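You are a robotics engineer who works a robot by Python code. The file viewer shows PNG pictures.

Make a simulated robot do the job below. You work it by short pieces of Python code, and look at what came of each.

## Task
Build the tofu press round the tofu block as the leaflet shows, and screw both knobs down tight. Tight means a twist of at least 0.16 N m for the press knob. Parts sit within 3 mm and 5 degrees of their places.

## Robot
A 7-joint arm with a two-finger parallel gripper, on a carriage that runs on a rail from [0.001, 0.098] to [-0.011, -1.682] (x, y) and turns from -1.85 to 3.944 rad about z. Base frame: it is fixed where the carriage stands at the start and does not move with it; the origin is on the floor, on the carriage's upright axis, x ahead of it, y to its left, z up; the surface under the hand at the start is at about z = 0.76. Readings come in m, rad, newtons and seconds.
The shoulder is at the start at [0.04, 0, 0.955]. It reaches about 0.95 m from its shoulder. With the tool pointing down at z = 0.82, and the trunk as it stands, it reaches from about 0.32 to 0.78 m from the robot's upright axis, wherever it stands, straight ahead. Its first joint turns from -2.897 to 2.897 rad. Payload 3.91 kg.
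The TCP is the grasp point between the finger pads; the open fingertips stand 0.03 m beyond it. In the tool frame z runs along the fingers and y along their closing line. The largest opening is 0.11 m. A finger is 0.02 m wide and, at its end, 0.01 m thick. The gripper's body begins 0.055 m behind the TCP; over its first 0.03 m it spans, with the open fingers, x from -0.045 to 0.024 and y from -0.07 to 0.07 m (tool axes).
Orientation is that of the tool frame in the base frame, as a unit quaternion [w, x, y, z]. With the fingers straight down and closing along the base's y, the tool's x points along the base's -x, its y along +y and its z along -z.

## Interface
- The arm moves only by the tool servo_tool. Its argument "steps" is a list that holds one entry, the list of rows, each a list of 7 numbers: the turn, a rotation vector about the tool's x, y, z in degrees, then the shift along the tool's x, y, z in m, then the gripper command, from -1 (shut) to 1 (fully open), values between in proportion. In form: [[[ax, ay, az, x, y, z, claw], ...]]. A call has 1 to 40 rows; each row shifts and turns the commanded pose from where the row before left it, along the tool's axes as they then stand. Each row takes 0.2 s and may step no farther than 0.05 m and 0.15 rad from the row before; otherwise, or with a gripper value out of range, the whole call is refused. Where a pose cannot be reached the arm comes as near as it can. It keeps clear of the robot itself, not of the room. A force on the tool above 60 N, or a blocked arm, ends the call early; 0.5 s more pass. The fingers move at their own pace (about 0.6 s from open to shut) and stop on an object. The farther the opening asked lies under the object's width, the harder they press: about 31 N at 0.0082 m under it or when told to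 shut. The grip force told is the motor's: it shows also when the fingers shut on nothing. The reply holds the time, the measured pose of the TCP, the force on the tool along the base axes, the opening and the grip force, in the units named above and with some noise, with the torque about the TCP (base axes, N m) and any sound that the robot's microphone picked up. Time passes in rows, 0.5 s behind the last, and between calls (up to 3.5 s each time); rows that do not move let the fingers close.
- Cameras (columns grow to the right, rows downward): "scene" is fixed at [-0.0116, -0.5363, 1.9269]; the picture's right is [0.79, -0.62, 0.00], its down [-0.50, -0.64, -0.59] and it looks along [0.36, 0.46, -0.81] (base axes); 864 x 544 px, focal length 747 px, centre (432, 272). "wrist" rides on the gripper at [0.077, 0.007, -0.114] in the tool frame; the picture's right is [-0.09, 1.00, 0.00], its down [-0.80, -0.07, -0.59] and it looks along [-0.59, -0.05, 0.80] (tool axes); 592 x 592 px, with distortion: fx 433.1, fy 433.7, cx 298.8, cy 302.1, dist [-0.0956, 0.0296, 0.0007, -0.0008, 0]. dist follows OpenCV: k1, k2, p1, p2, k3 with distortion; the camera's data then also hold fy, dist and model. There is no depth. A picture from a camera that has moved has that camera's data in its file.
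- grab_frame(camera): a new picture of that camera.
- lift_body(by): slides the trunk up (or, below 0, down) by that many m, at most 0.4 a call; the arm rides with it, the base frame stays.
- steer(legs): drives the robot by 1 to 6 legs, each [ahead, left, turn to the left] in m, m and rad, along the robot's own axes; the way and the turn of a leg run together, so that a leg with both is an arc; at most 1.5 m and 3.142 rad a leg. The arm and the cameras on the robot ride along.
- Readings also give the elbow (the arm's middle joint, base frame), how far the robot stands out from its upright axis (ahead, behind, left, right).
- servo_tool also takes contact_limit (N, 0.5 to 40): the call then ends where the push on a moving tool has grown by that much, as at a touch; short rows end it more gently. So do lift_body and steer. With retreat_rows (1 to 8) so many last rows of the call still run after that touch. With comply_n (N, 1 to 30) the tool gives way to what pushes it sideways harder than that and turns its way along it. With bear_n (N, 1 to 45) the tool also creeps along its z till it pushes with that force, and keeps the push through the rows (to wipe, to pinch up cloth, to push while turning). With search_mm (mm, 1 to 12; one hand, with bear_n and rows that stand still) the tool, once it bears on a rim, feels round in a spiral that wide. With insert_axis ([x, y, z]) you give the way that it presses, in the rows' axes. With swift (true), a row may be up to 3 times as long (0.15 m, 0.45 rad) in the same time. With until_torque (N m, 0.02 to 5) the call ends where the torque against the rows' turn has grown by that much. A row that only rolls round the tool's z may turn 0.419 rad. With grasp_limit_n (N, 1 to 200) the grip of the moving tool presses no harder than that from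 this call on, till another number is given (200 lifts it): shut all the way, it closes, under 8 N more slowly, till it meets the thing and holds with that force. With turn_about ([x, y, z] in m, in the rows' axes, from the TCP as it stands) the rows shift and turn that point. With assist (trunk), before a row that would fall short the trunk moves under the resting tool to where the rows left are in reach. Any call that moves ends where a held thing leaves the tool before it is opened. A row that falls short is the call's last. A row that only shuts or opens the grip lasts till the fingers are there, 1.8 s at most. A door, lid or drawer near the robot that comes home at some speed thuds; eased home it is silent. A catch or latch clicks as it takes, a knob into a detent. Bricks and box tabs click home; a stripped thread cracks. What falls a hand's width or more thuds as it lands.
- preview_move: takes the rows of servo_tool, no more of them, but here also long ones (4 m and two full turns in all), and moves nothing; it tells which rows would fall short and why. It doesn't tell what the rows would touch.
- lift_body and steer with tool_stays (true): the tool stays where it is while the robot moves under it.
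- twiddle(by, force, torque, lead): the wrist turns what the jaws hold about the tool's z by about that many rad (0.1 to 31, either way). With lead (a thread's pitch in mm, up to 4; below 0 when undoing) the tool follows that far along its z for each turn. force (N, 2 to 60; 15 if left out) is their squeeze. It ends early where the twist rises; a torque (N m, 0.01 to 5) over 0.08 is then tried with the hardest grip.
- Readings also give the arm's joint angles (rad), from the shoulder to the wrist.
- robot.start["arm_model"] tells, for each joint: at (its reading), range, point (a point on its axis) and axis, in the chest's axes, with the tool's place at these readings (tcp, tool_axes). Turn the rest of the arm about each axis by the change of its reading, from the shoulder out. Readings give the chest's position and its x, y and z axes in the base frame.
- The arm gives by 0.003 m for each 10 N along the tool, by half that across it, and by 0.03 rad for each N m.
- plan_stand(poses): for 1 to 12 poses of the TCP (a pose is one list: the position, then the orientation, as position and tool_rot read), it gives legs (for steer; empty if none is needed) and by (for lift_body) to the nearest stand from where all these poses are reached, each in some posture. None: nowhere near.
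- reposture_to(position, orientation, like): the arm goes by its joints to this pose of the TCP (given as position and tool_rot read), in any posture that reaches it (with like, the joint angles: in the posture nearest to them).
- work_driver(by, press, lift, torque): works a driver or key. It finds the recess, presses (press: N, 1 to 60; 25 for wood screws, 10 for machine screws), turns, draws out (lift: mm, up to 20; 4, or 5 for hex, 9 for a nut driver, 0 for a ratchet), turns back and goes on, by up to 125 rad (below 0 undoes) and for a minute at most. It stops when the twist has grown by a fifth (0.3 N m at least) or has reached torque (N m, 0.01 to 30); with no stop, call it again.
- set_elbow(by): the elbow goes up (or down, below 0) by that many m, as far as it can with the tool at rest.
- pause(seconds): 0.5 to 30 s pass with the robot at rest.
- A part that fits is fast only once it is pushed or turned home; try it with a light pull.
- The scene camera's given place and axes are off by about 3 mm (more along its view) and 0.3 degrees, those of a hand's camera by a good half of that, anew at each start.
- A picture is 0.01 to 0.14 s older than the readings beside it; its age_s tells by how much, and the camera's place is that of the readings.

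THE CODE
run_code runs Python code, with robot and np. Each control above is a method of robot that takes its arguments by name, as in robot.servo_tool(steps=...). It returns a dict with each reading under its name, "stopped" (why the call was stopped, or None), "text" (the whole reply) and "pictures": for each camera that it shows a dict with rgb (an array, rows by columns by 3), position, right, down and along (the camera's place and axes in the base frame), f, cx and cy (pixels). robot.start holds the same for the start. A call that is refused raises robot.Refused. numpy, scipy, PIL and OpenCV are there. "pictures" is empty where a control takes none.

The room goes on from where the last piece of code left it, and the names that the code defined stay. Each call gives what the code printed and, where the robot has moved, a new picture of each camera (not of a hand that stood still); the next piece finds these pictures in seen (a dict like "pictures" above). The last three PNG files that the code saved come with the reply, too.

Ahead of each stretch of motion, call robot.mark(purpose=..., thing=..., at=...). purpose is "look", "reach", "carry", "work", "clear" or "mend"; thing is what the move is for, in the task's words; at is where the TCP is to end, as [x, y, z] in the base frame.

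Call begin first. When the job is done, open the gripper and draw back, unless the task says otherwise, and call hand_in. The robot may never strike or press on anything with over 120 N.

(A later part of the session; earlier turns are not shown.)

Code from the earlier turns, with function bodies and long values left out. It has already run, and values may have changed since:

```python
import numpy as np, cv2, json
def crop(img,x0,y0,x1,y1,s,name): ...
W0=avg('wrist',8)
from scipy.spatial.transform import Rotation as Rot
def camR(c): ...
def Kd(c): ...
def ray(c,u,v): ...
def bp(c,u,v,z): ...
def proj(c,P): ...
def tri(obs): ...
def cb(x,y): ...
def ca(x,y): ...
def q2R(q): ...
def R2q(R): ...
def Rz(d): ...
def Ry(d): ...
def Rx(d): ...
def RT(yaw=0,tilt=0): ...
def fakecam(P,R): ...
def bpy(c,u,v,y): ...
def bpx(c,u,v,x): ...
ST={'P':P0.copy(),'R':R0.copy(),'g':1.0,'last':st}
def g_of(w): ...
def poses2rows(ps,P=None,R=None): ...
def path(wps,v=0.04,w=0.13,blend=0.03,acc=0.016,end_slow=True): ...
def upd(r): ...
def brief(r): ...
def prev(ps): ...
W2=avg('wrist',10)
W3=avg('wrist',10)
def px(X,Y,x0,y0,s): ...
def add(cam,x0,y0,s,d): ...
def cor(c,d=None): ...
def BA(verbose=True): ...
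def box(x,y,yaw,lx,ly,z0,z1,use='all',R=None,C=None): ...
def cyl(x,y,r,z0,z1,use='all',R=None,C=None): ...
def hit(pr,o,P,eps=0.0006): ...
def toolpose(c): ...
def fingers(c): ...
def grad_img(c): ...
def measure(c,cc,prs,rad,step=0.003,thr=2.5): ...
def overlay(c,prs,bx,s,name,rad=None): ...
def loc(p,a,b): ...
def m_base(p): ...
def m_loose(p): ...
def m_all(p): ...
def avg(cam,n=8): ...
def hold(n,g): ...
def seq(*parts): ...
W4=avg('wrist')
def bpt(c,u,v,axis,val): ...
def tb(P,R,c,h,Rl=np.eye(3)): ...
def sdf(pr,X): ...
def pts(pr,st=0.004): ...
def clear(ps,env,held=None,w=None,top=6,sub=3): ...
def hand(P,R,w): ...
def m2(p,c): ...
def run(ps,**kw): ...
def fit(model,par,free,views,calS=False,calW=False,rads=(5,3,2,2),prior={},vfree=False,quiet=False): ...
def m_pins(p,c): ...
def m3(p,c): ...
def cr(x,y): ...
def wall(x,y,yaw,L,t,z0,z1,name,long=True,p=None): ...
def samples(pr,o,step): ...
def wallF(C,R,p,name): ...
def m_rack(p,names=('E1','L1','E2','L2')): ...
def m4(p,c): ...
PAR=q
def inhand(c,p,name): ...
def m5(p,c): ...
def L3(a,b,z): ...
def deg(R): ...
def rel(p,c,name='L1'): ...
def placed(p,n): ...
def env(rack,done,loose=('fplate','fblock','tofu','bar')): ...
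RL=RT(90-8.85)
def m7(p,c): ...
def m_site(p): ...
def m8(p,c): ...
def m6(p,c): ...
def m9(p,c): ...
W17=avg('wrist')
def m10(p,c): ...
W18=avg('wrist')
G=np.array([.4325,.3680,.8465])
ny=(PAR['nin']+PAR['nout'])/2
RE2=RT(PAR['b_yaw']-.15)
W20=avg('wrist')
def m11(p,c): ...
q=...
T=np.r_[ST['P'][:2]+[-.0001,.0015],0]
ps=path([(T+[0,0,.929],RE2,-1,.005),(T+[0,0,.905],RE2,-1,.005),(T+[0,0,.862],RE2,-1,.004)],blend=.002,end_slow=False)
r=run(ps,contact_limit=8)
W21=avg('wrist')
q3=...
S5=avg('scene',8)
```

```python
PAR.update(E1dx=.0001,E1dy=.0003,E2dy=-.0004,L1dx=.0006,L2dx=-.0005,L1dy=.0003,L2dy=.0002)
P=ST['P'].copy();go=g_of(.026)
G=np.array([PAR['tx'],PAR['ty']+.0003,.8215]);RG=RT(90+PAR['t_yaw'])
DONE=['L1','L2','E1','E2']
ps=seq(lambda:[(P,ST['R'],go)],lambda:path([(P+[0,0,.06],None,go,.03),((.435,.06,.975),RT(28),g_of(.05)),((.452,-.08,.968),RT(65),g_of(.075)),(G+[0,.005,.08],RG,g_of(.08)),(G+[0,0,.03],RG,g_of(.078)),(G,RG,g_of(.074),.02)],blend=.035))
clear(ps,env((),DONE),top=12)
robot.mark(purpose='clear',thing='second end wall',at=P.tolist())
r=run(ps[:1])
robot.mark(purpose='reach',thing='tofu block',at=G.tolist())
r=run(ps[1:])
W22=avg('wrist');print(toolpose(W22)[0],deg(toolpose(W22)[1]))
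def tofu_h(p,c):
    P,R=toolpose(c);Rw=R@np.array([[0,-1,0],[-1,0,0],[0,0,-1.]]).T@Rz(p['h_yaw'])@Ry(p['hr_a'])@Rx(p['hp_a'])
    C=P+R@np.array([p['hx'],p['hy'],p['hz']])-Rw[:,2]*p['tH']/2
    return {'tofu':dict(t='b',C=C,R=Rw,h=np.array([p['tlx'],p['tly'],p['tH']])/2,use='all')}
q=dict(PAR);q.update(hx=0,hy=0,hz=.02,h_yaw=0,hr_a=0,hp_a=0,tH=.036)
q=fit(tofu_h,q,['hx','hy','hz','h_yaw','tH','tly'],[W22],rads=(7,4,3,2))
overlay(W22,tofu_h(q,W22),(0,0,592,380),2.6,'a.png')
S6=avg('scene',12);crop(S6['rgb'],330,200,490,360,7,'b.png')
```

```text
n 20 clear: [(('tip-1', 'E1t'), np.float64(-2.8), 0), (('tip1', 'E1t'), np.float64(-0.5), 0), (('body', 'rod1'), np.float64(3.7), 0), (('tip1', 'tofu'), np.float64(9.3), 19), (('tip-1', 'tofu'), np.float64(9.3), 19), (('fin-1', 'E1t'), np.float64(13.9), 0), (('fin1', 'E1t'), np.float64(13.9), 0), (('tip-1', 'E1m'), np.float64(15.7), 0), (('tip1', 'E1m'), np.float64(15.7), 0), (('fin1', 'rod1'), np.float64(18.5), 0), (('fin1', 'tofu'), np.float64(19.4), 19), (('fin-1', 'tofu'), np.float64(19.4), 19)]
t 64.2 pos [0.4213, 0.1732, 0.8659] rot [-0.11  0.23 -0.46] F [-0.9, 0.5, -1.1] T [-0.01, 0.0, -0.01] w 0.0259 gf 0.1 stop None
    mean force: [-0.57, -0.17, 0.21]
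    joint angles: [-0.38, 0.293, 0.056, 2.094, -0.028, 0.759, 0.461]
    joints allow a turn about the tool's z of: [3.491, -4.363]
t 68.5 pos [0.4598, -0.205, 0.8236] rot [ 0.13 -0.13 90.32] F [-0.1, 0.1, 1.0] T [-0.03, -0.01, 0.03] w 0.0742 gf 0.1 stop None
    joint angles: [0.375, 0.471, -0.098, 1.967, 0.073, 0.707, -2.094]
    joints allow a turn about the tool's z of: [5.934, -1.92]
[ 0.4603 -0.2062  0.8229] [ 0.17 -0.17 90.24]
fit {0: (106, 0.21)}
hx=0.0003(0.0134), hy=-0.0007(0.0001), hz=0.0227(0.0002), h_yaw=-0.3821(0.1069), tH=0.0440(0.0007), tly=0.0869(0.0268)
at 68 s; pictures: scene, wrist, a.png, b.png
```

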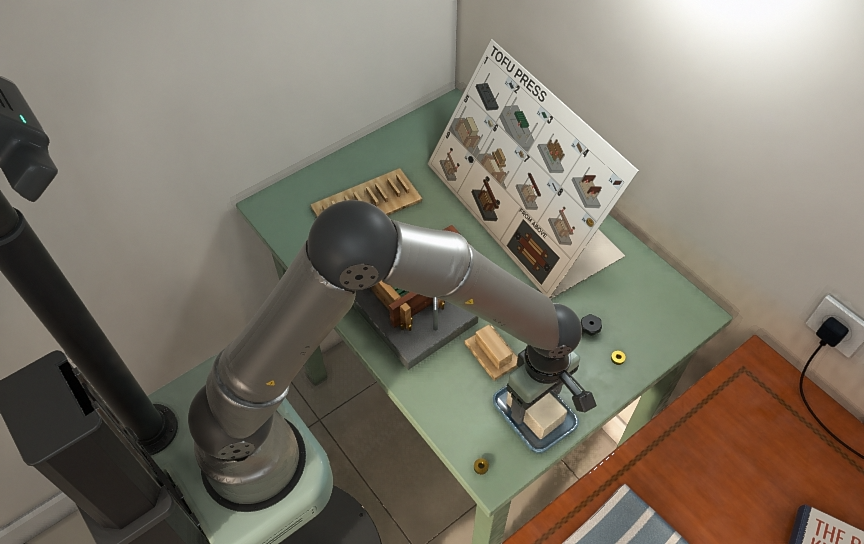

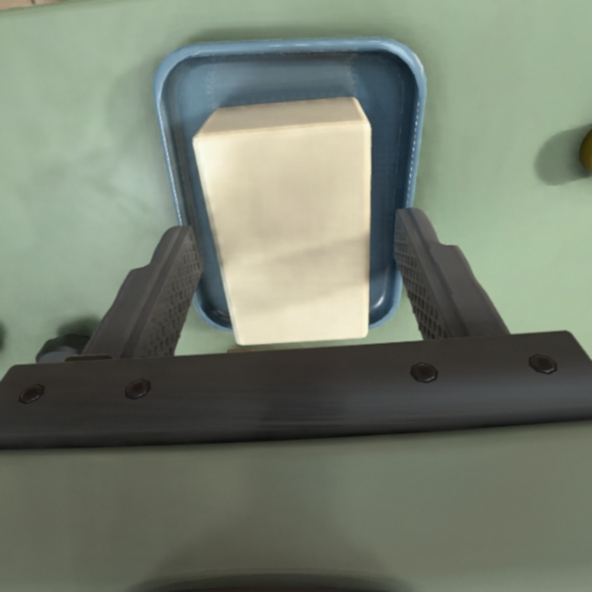

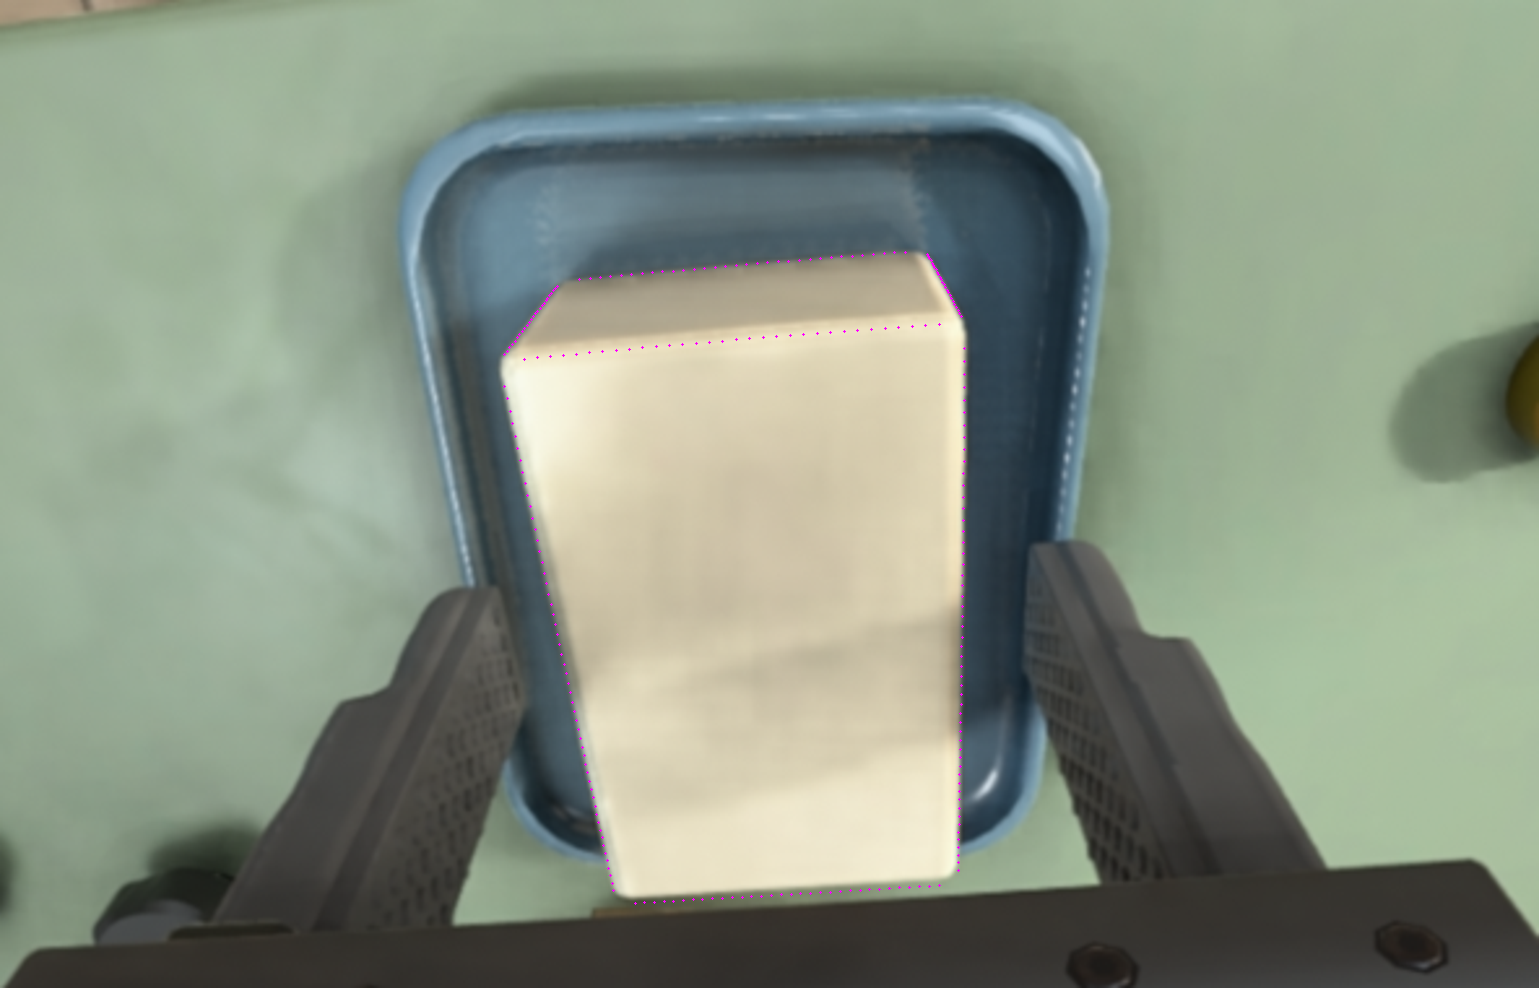

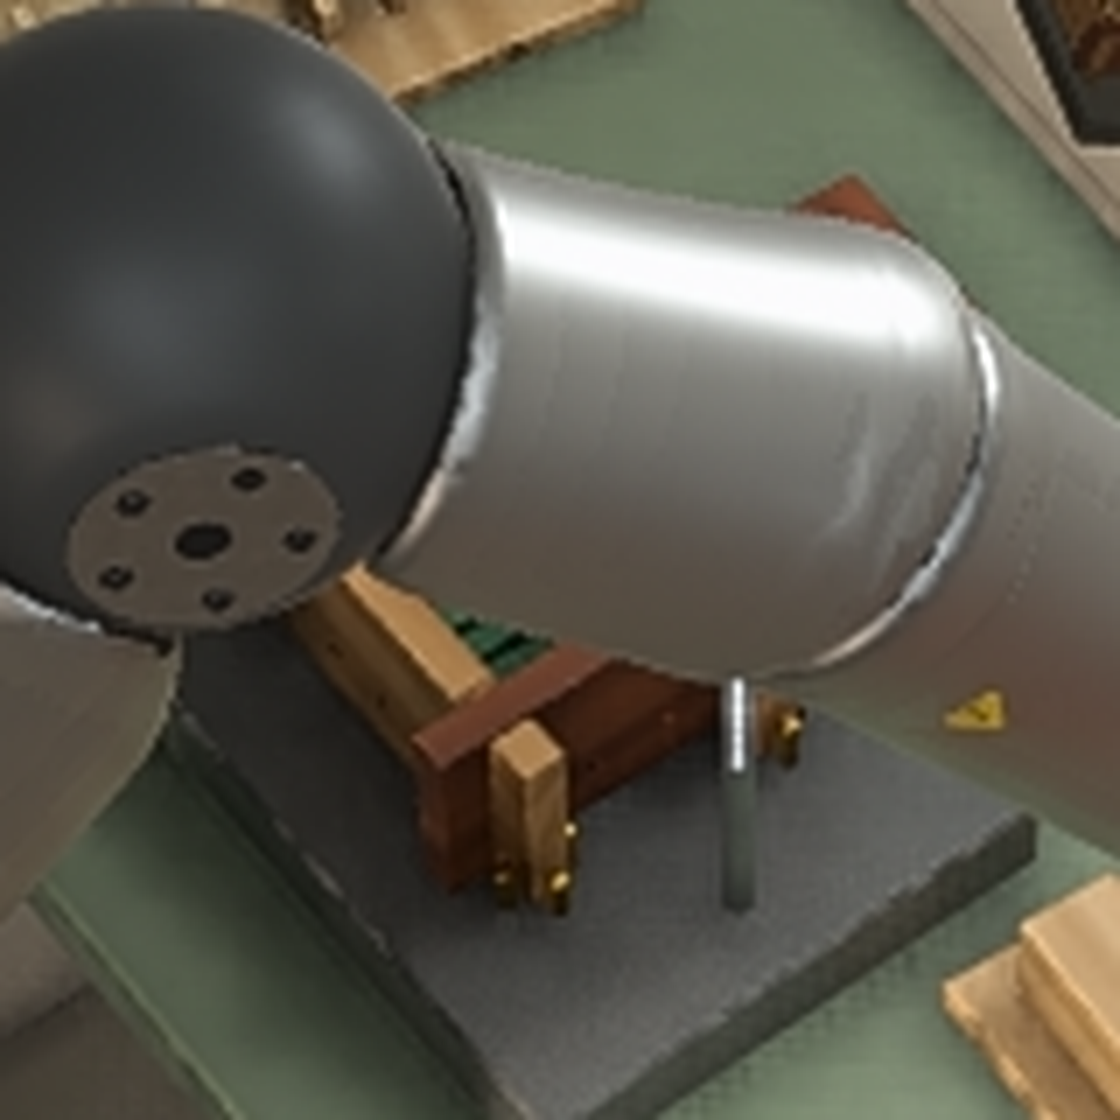

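```python
G=ST['P']+ST['R']@np.array([0.0003,-.0007,.0025]);RG=RT(90+PAR['t_yaw']-.3)
r=run([(G,RG,g_of(.068)),(G,RG,-1),(G,RG,-1)],grasp_limit_n=8)
```

```text
t 70.3 pos [0.4612, -0.2062, 0.8199] rot [ 0.    0.13 90.  ] F [0.2, -1.3, 0.2] T [0.03, -0.04, 0.01] w 0.0558 gf 6.8 stop None
    mean force: [-0.21, -0.06, -0.06]
    joint angles: [0.368, 0.478, -0.103, 1.963, 0.068, 0.703, -2.082]
    joints allow a turn about the tool's z of: [5.934, -1.92]
at 70 s; pictures: scene, wrist
```

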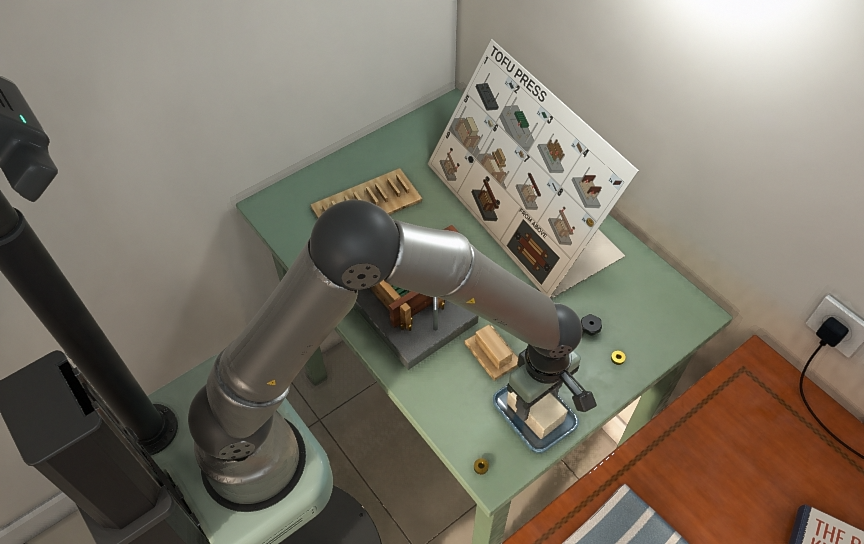

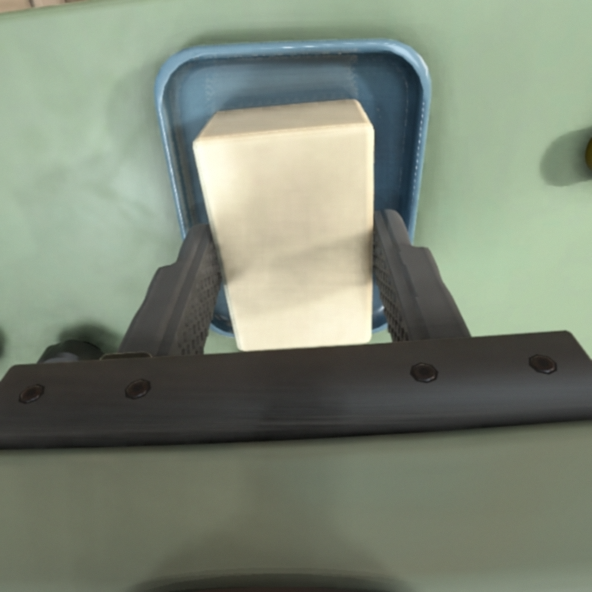

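```python
W23=avg('wrist');q.update(hy=0,hz=.0195,h_yaw=0)
q=fit(tofu_h,q,['hx','hy','hz','h_yaw','tH'],[W23],rads=(5,3,2))
B=L3(0,0,0);RB=RT(90+PAR['b_yaw'])
robot.mark(purpose='carry',thing='tofu block',at=(B+[0,0,.882]).tolist())
r=run(path([(G+[0,0,.035],RG,-1)],v=.02,acc=.008))
W24=avg('wrist');q=fit(tofu_h,q,['hx','hy','hz','h_yaw','hp_a'],[W24],rads=(5,3,2))
overlay(W24,tofu_h(q,W24),(150,50,450,380),3,'a.png')
```

```text
fit {0: (78, 0.12)}
hx=-0.0003(0.0001), hy=0.0000(0.0001), hz=0.0196(0.0003), h_yaw=-0.0817(0.1028), tH=0.0449(0.0007)
t 71.5 pos [0.4612, -0.205, 0.8547] rot [-0.13  0.25 90.  ] F [-0.1, 0.3, -2.3] T [0.01, 0.0, 0.01] w 0.0558 gf 6.6 stop None
    joint angles: [0.367, 0.415, -0.105, 1.941, 0.054, 0.789, -2.07]
    joints allow a turn about the tool's z of: [5.934, -1.92]
fit {0: (87, 0.22)}
hx=0.0001(0.0001), hy=-0.0000(0.0001), hz=0.0202(0.0003), h_yaw=-0.0086(0.1134), hp_a=0.7746(0.1320)
at 71 s; pictures: scene, wrist, a.png
```

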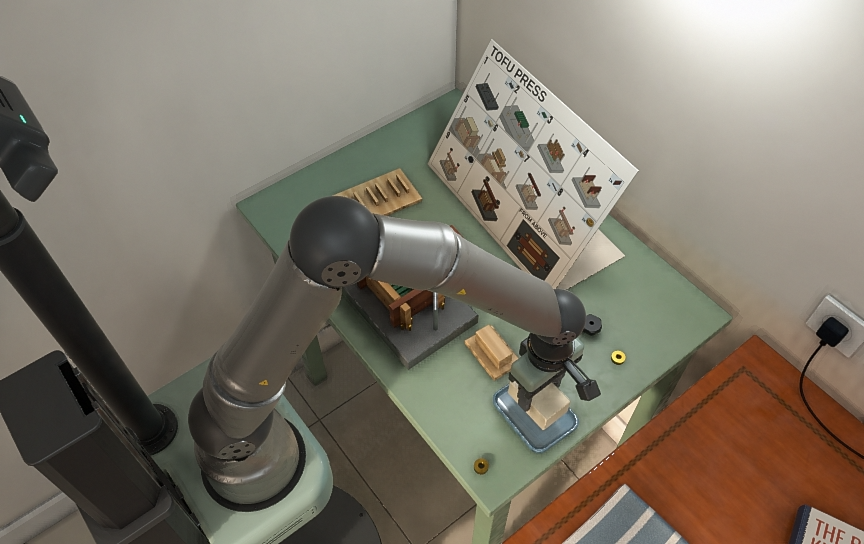

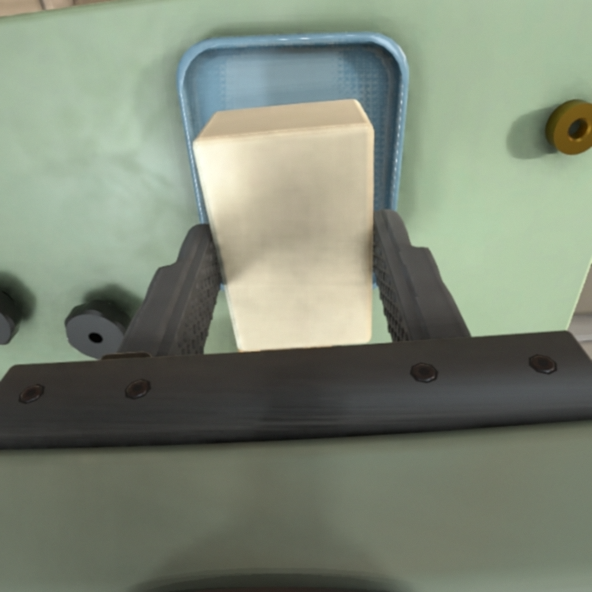

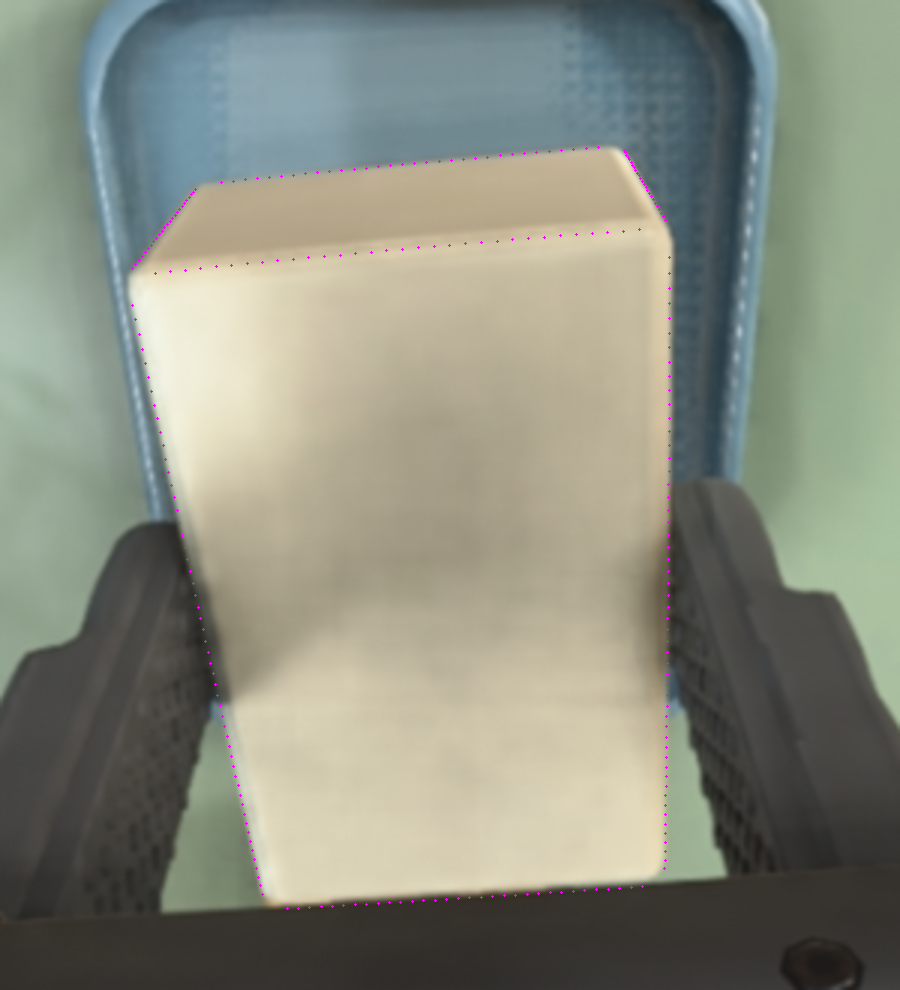

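```python
T=B+[0,.0003,0]
ps=path([(G+[0,0.01,.11],RG,-1),((.44,-.07,1.003),RB,-1),((.423,.08,1.003),RB,-1),(T+[0,0,.97],RB,-1),(T+[0,0,.917],RB,-1,.015)],blend=.035,v=.032,acc=.008)
clear(ps,env((),DONE,('fplate','fblock','bar')),held=((0,0,.039),(.044,.028,.02)),w=.056,top=8)
r=run(ps)
W25=avg('wrist');print(toolpose(W25)[0],deg(toolpose(W25)[1]))
def m_box(p):
    d=m_site(p)
    for n in DONE: d.update(placed(p,n))
    return d
def m12(p,c):
    d=m_box(p);d.update(tofu_h(p,c));return d
q.update(hp_a=0,hz=.0196,hx=-.0003,E1dz=-.001,E2dz=-.001,dzw=.002)
q=fit(m12,q,['bx','by','b_yaw','zb','hx','hy','h_yaw'],[W25],rads=(5,4,3,2),prior={'zb':(.7888,.001)})
t=tofu_h(q,W25)['tofu'];print('tofu rel',Rz(q['b_yaw']).T@(t['C']-[q['bx'],q['by'],q['zb']]),Rot.from_matrix(Rz(q['b_yaw']).T@t['R']).as_rotvec(degrees=True))
overlay(W25,m12(q,W25),(0,0,592,380),2.6,'a.png')
```

```text
n 20 clear: [(('held', 'L1m'), np.float64(9.3), 19), (('held', 'L2m'), np.float64(9.3), 19), (('held', 'E1t'), np.float64(9.4), 19), (('held', 'E2t'), np.float64(9.7), 19), (('held', 'L2e1'), np.float64(18.4), 19), (('held', 'L1e-1'), np.float64(18.5), 19), (('held', 'L1e1'), np.float64(18.5), 19), (('held', 'L2e-1'), np.float64(18.6), 19)]
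t 75.8 pos [0.4209, 0.1202, 0.9168] rot [-0.25  0.25 89.51] F [0.5, 0.0, -1.6] T [-0.01, 0.01, -0.05] w 0.0558 gf 6.4 stop None
    joint angles: [-0.108, 0.169, 0.216, 2.103, -0.054, 0.876, -1.206]
    joints allow a turn about the tool's z of: [4.363, -1.92]
[0.4206 0.1192 0.9172] [-0.2   0.28 89.46]
fit {0: (386, 0.4)}
bx=0.4205(0.0001), by=0.1189(0.0000), b_yaw=-0.7030(0.0512), zb=0.7907(0.0002), hx=-0.0001(0.0001), hy=0.0000(0.0001), h_yaw=-0.0344(0.1037)
tofu rel [0.0001 0.0002 0.0845] [-0.3039  0.0451  0.1301]
at 76 s; pictures: scene, wrist, a.png
```

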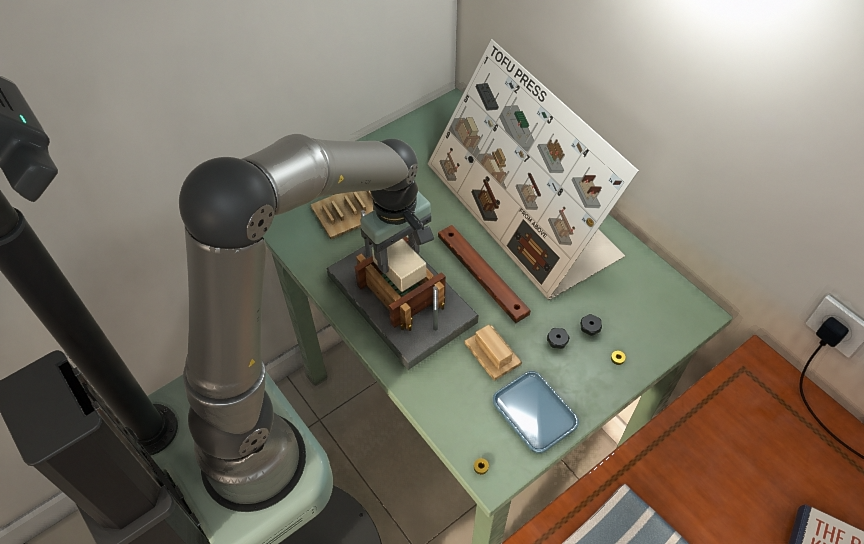

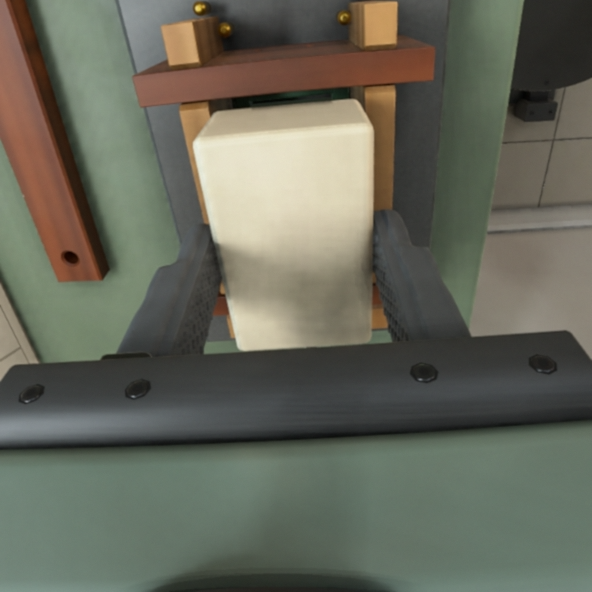

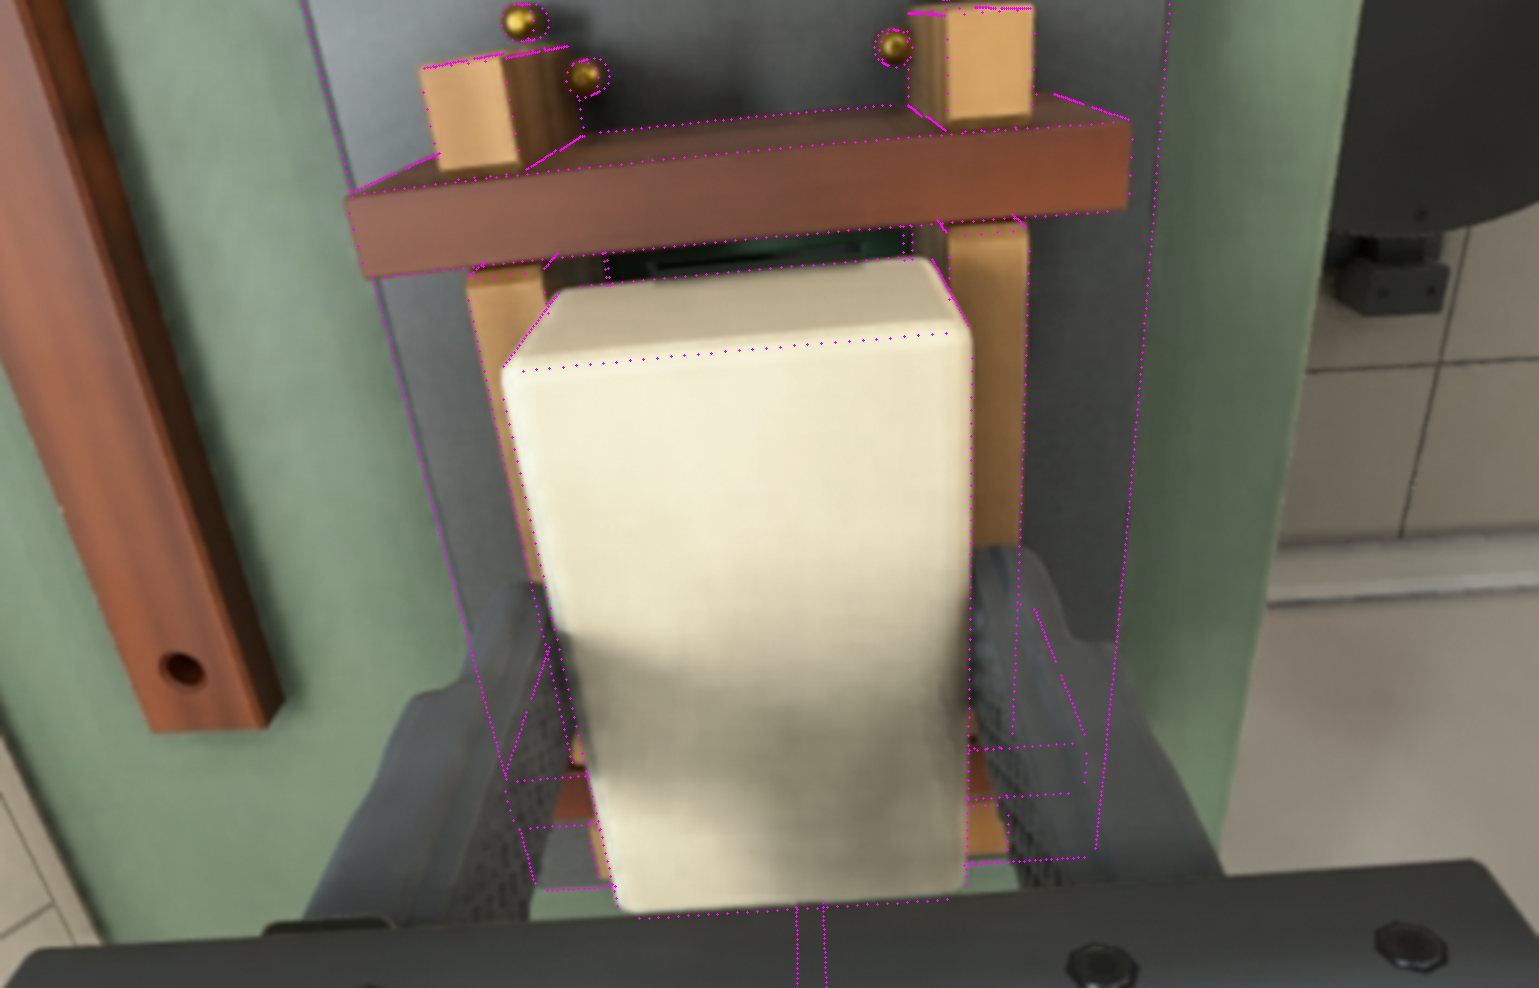

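```python
T=np.r_[ST['P'][:2],0]
ps=path([(T+[0,0,.8815],RB,-1,.005)])
r=run(ps,contact_limit=4)
print(ST['P'])
W26=avg('wrist');crop(W26['rgb'],100,20,500,380,3,'a.png')
S7=avg('scene',8);crop(S7['rgb'],340,210,470,340,8,'b.png')
```

```text
t 77.8 pos [0.4224, 0.1198, 0.8828] rot [-0.25  0.25 89.51] F [-0.1, -1.0, -2.2] T [0.01, -0.05, -0.01] w 0.0558 gf 7.3 stop None
    joint angles: [-0.115, 0.227, 0.213, 2.142, -0.075, 0.78, -1.187]
    joints allow a turn about the tool's z of: [5.236, -1.92]
[0.4201 0.1189 0.8815]
at 78 s; pictures: scene, wrist, a.png, b.png
```

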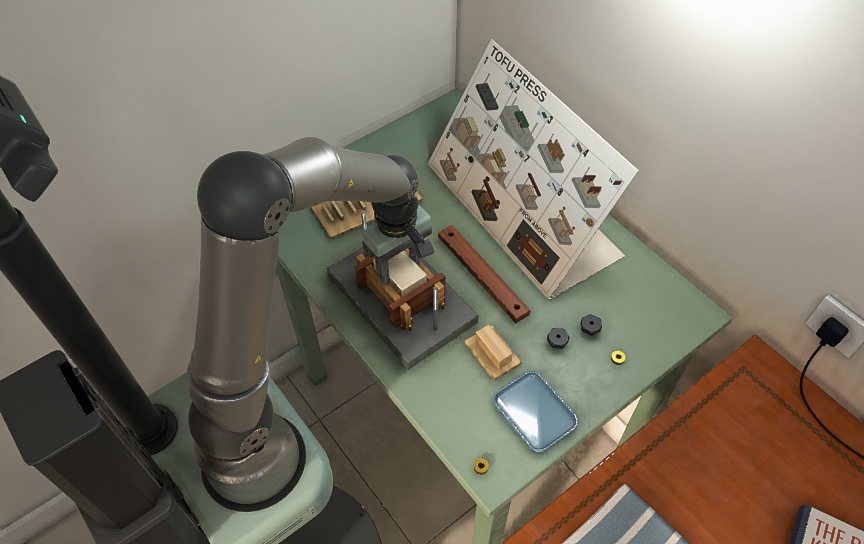

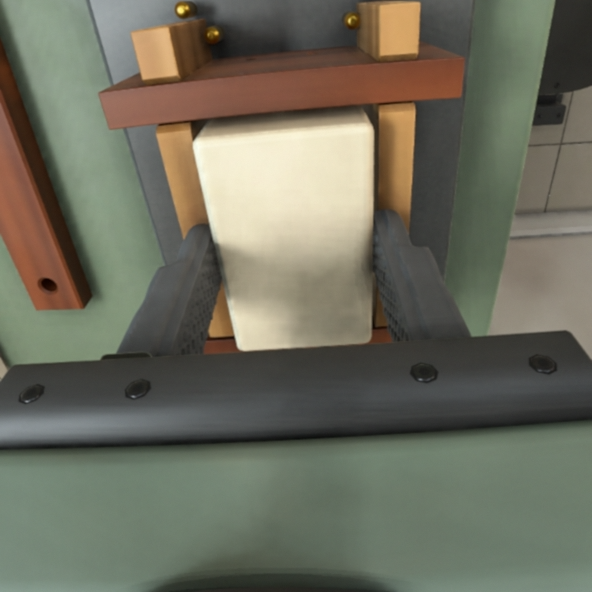

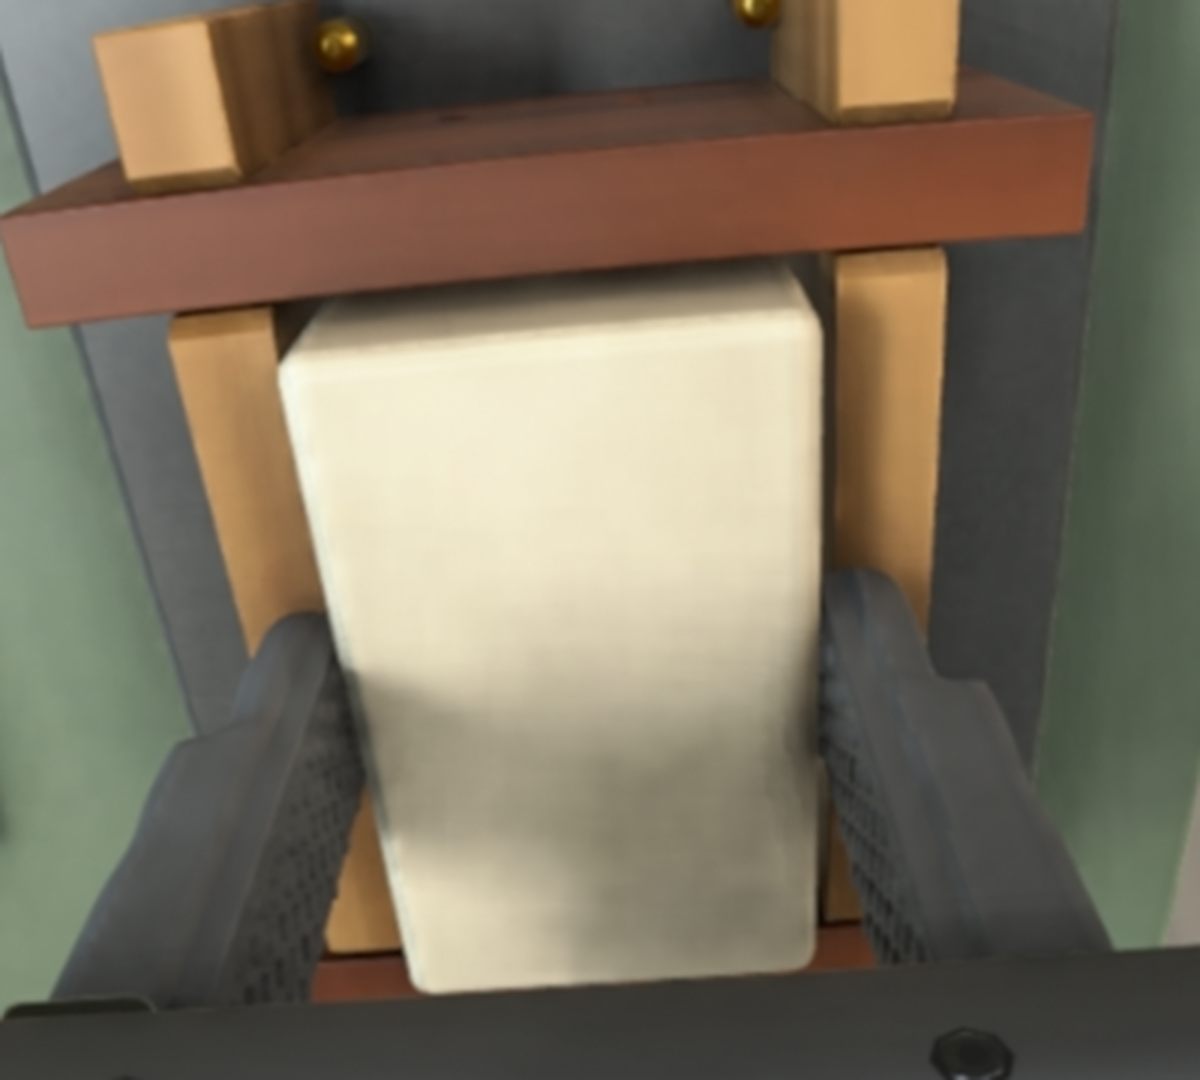

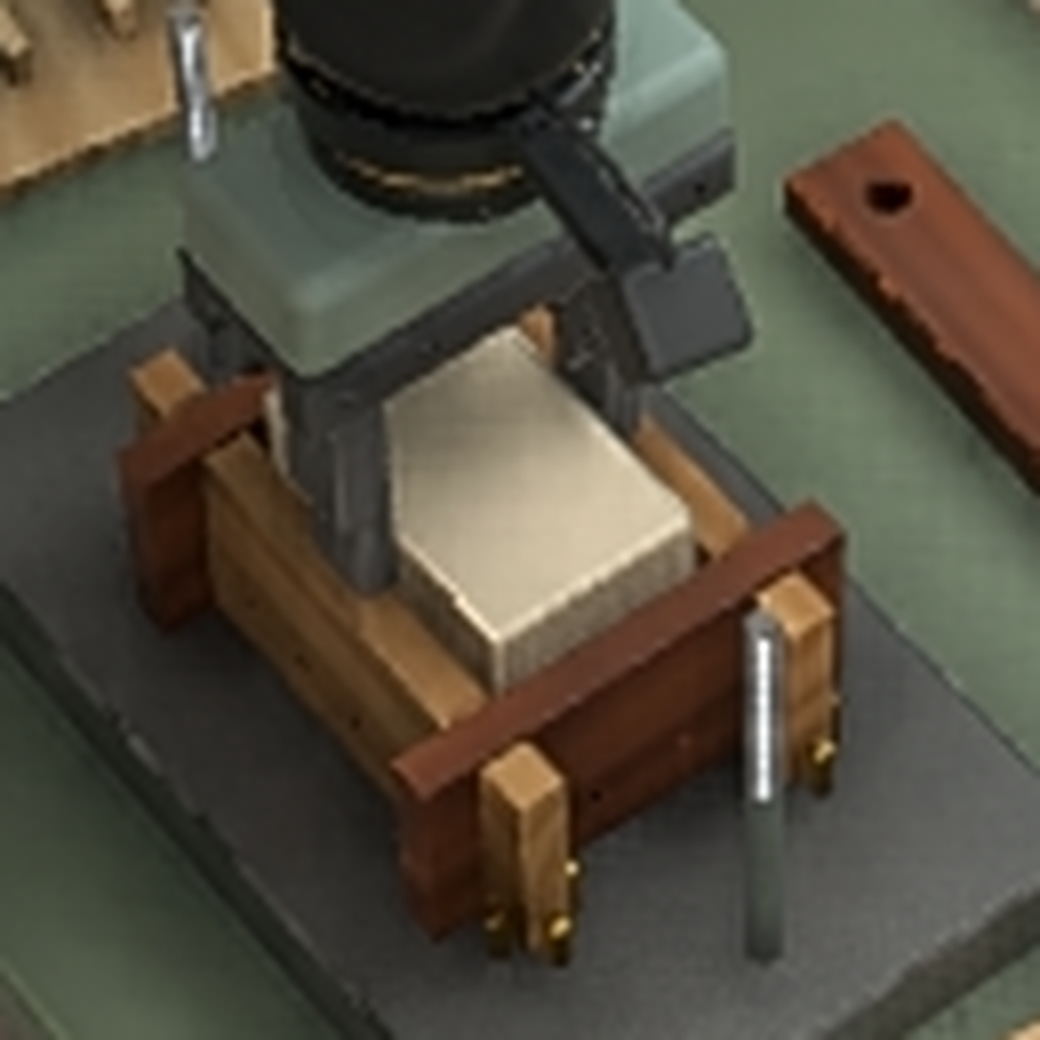

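```python
P=ST['P']+[-.001,0,-.0015]
robot.mark(purpose='clear',thing='tofu block',at=P.tolist())
r=run([(P,RB,-1),(P,RB,-1),(P,RB,g_of(.066))])
W27=avg('wrist');print(toolpose(W27)[0])
def m13(p,c):
    d=m_box(p);d['tofu']=box(*loc(p,p['tdx'],p['tdy']),p['b_yaw']+p['td_yaw'],p['tlx'],p['tly'],p['zb']+.012,p['zb']+p['ttop'],'top');d['grid']['use']='none';return d
q.update(tdx=0,tdy=0,td_yaw=0,ttop=.049)
q=fit(m13,q,['bx','by','b_yaw','zb','tdx','tdy','td_yaw','ttop'],[W27],rads=(6,4,3,2),prior={'zb':(.7888,.001)})
overlay(W27,m13(q,W27),(0,0,592,380),2.6,'a.png')
```

```text
t 78.6 pos [0.422, 0.1194, 0.883] rot [-0.38 -0.25 89.43] F [1.7, 0.5, 5.2] T [0.06, -0.11, 0.02] w 0.066 gf 0.9 stop None
    mean force: [1.84, 0.36, 4.51]
    joint angles: [-0.113, 0.223, 0.213, 2.147, -0.072, 0.773, -1.19]
    joints allow a turn about the tool's z of: [5.236, -1.92]
[0.4205 0.1184 0.8841]
fit {0: (396, 0.47)}
bx=0.4194(0.0001), by=0.1190(0.0000), b_yaw=-0.5878(0.0473), zb=0.7892(0.0001), tdx=0.0005(0.0001), tdy=0.0013(0.0001), td_yaw=0.2617(0.1623), ttop=0.0468(0.0003)
at 79 s; pictures: scene, wrist, a.png
```

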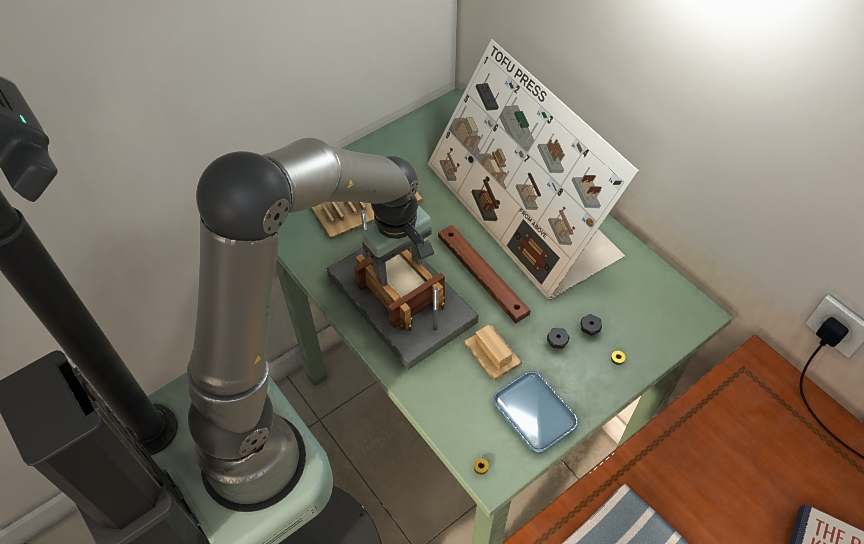

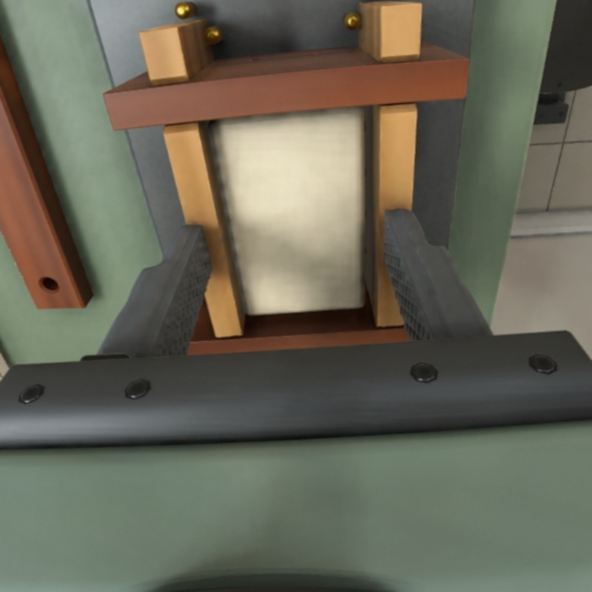

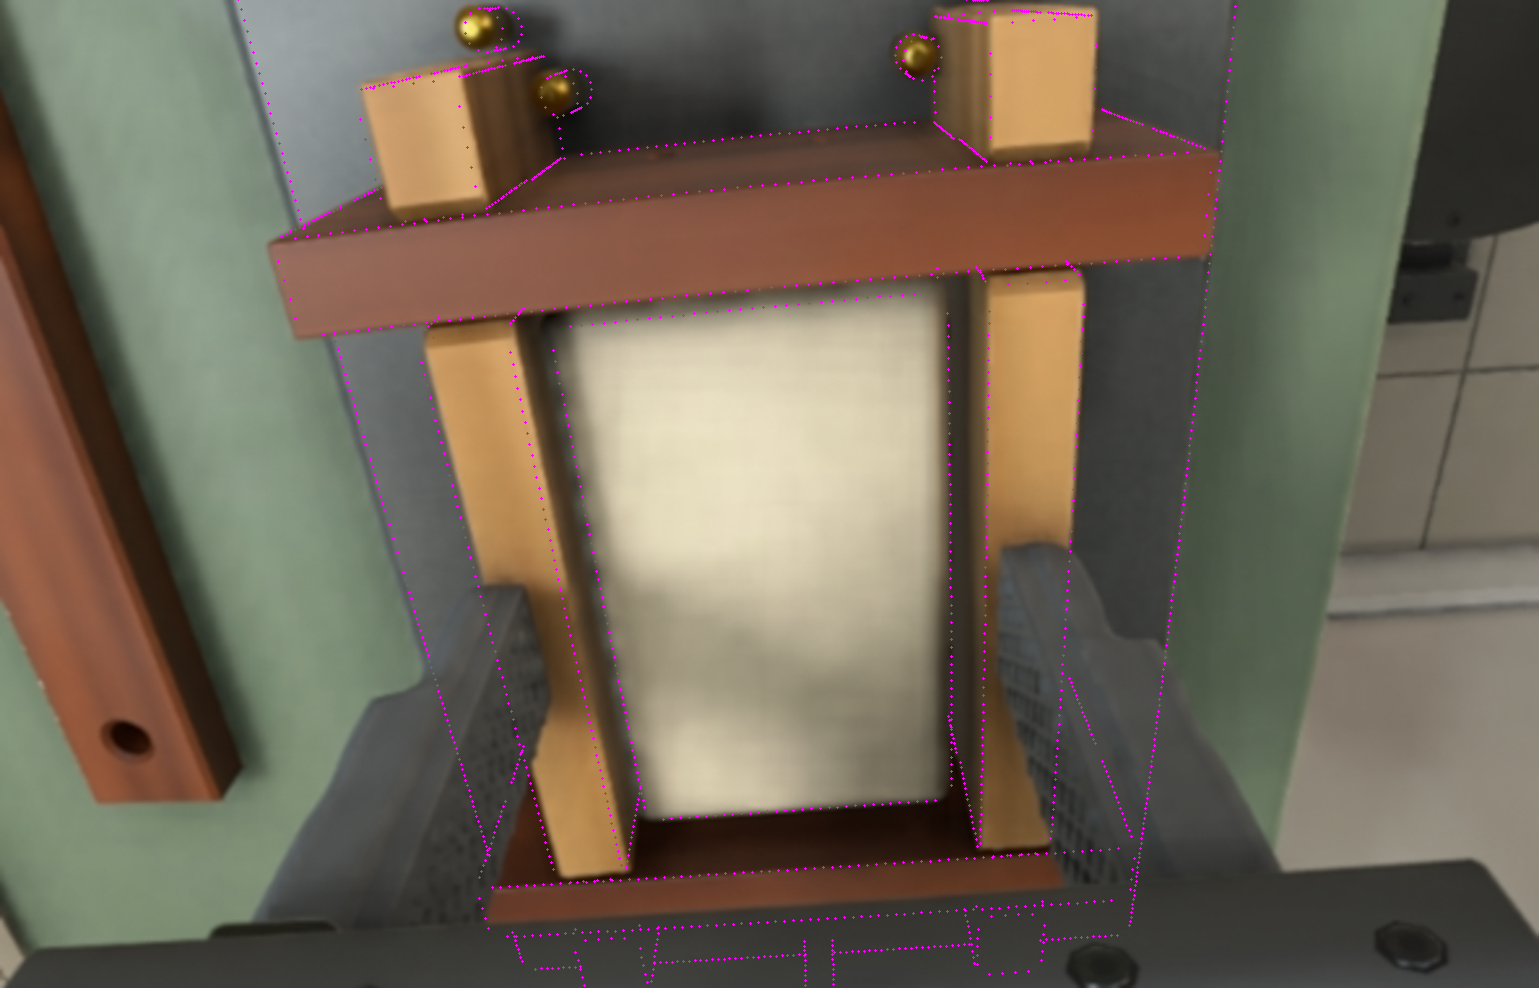

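```python
def m_f(p):
    zt=p['zt'];d={}
    d['fplate']=box(p['fx'],p['fy'],p['f_yaw'],p['flx'],p['fly'],zt+p['fz0'],zt+p['fh1'],'all')
    d['fblock']=box(p['fx'],p['fy'],p['f_yaw'],p['fbx'],p['fby'],zt+p['fh1'],zt+p['fh2'],'nobot')
    return d
def m14(p,c):
    d=m_f(p);d.update({k:dict(v,use='none') for k,v in m_base(p).items() if k[:3] in('rod','pla')});return d
qf=dict(PAR);qf.update(flx=.059,fly=.090,fh1=.009,fz0=0,fy=-.0768)
qf=fit(m14,qf,['fx','fy','f_yaw','flx','fly','fh1','fbx','fby','fh2','fz0'],[W0,W2,W3,W4,W17,W18,W20],rads=(4,3,2,2),vfree=True,prior={'fz0':(0,.001)})
V=fit.views
overlay(V[5],m_f(qf),(0,220,180,360),6,'a.png');overlay(V[3],m_f(qf),(0,190,140,380),5,'b.png');overlay(V[0],m_f(qf),(380,80,530,180),7,'c.png')
```

```text
fit {0: (199, 0.41), 1: (125, 0.34), 2: (91, 0.19), 3: (36, 0.13), 4: (151, 0.19), 5: (125, 0.15), 6: (70, 0.31)}
fx=0.4779(0.0003), fy=-0.0764(0.0003), f_yaw=-5.3293(0.0845), flx=0.0591(0.0002), fly=0.0909(0.0002), fh1=0.0075(0.0005), fbx=0.0287(0.0001), fby=0.0712(0.0002), fh2=0.0379(0.0004), fz0=-0.0011(0.0005)
[[ 0.8  0.   0.7  0.1 -0.2 -0.1]
 [ 0.3  1.4  0.5  0.4 -0.   0.3]
 [-0.7  0.2 -0.8  0.   0.3 -0. ]
 [-0.6  0.6 -0.4  0.1  0.1  0.1]
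 [ 0.8 -0.7  0.2 -0.1 -0.3  0.1]
 [-0.4 -1.1 -0.2 -0.2  0.  -0.1]
 [-0.1 -0.4  0.5 -0.3 -0.1 -0.1]]
at 79 s; pictures: a.png, b.png, c.png
```

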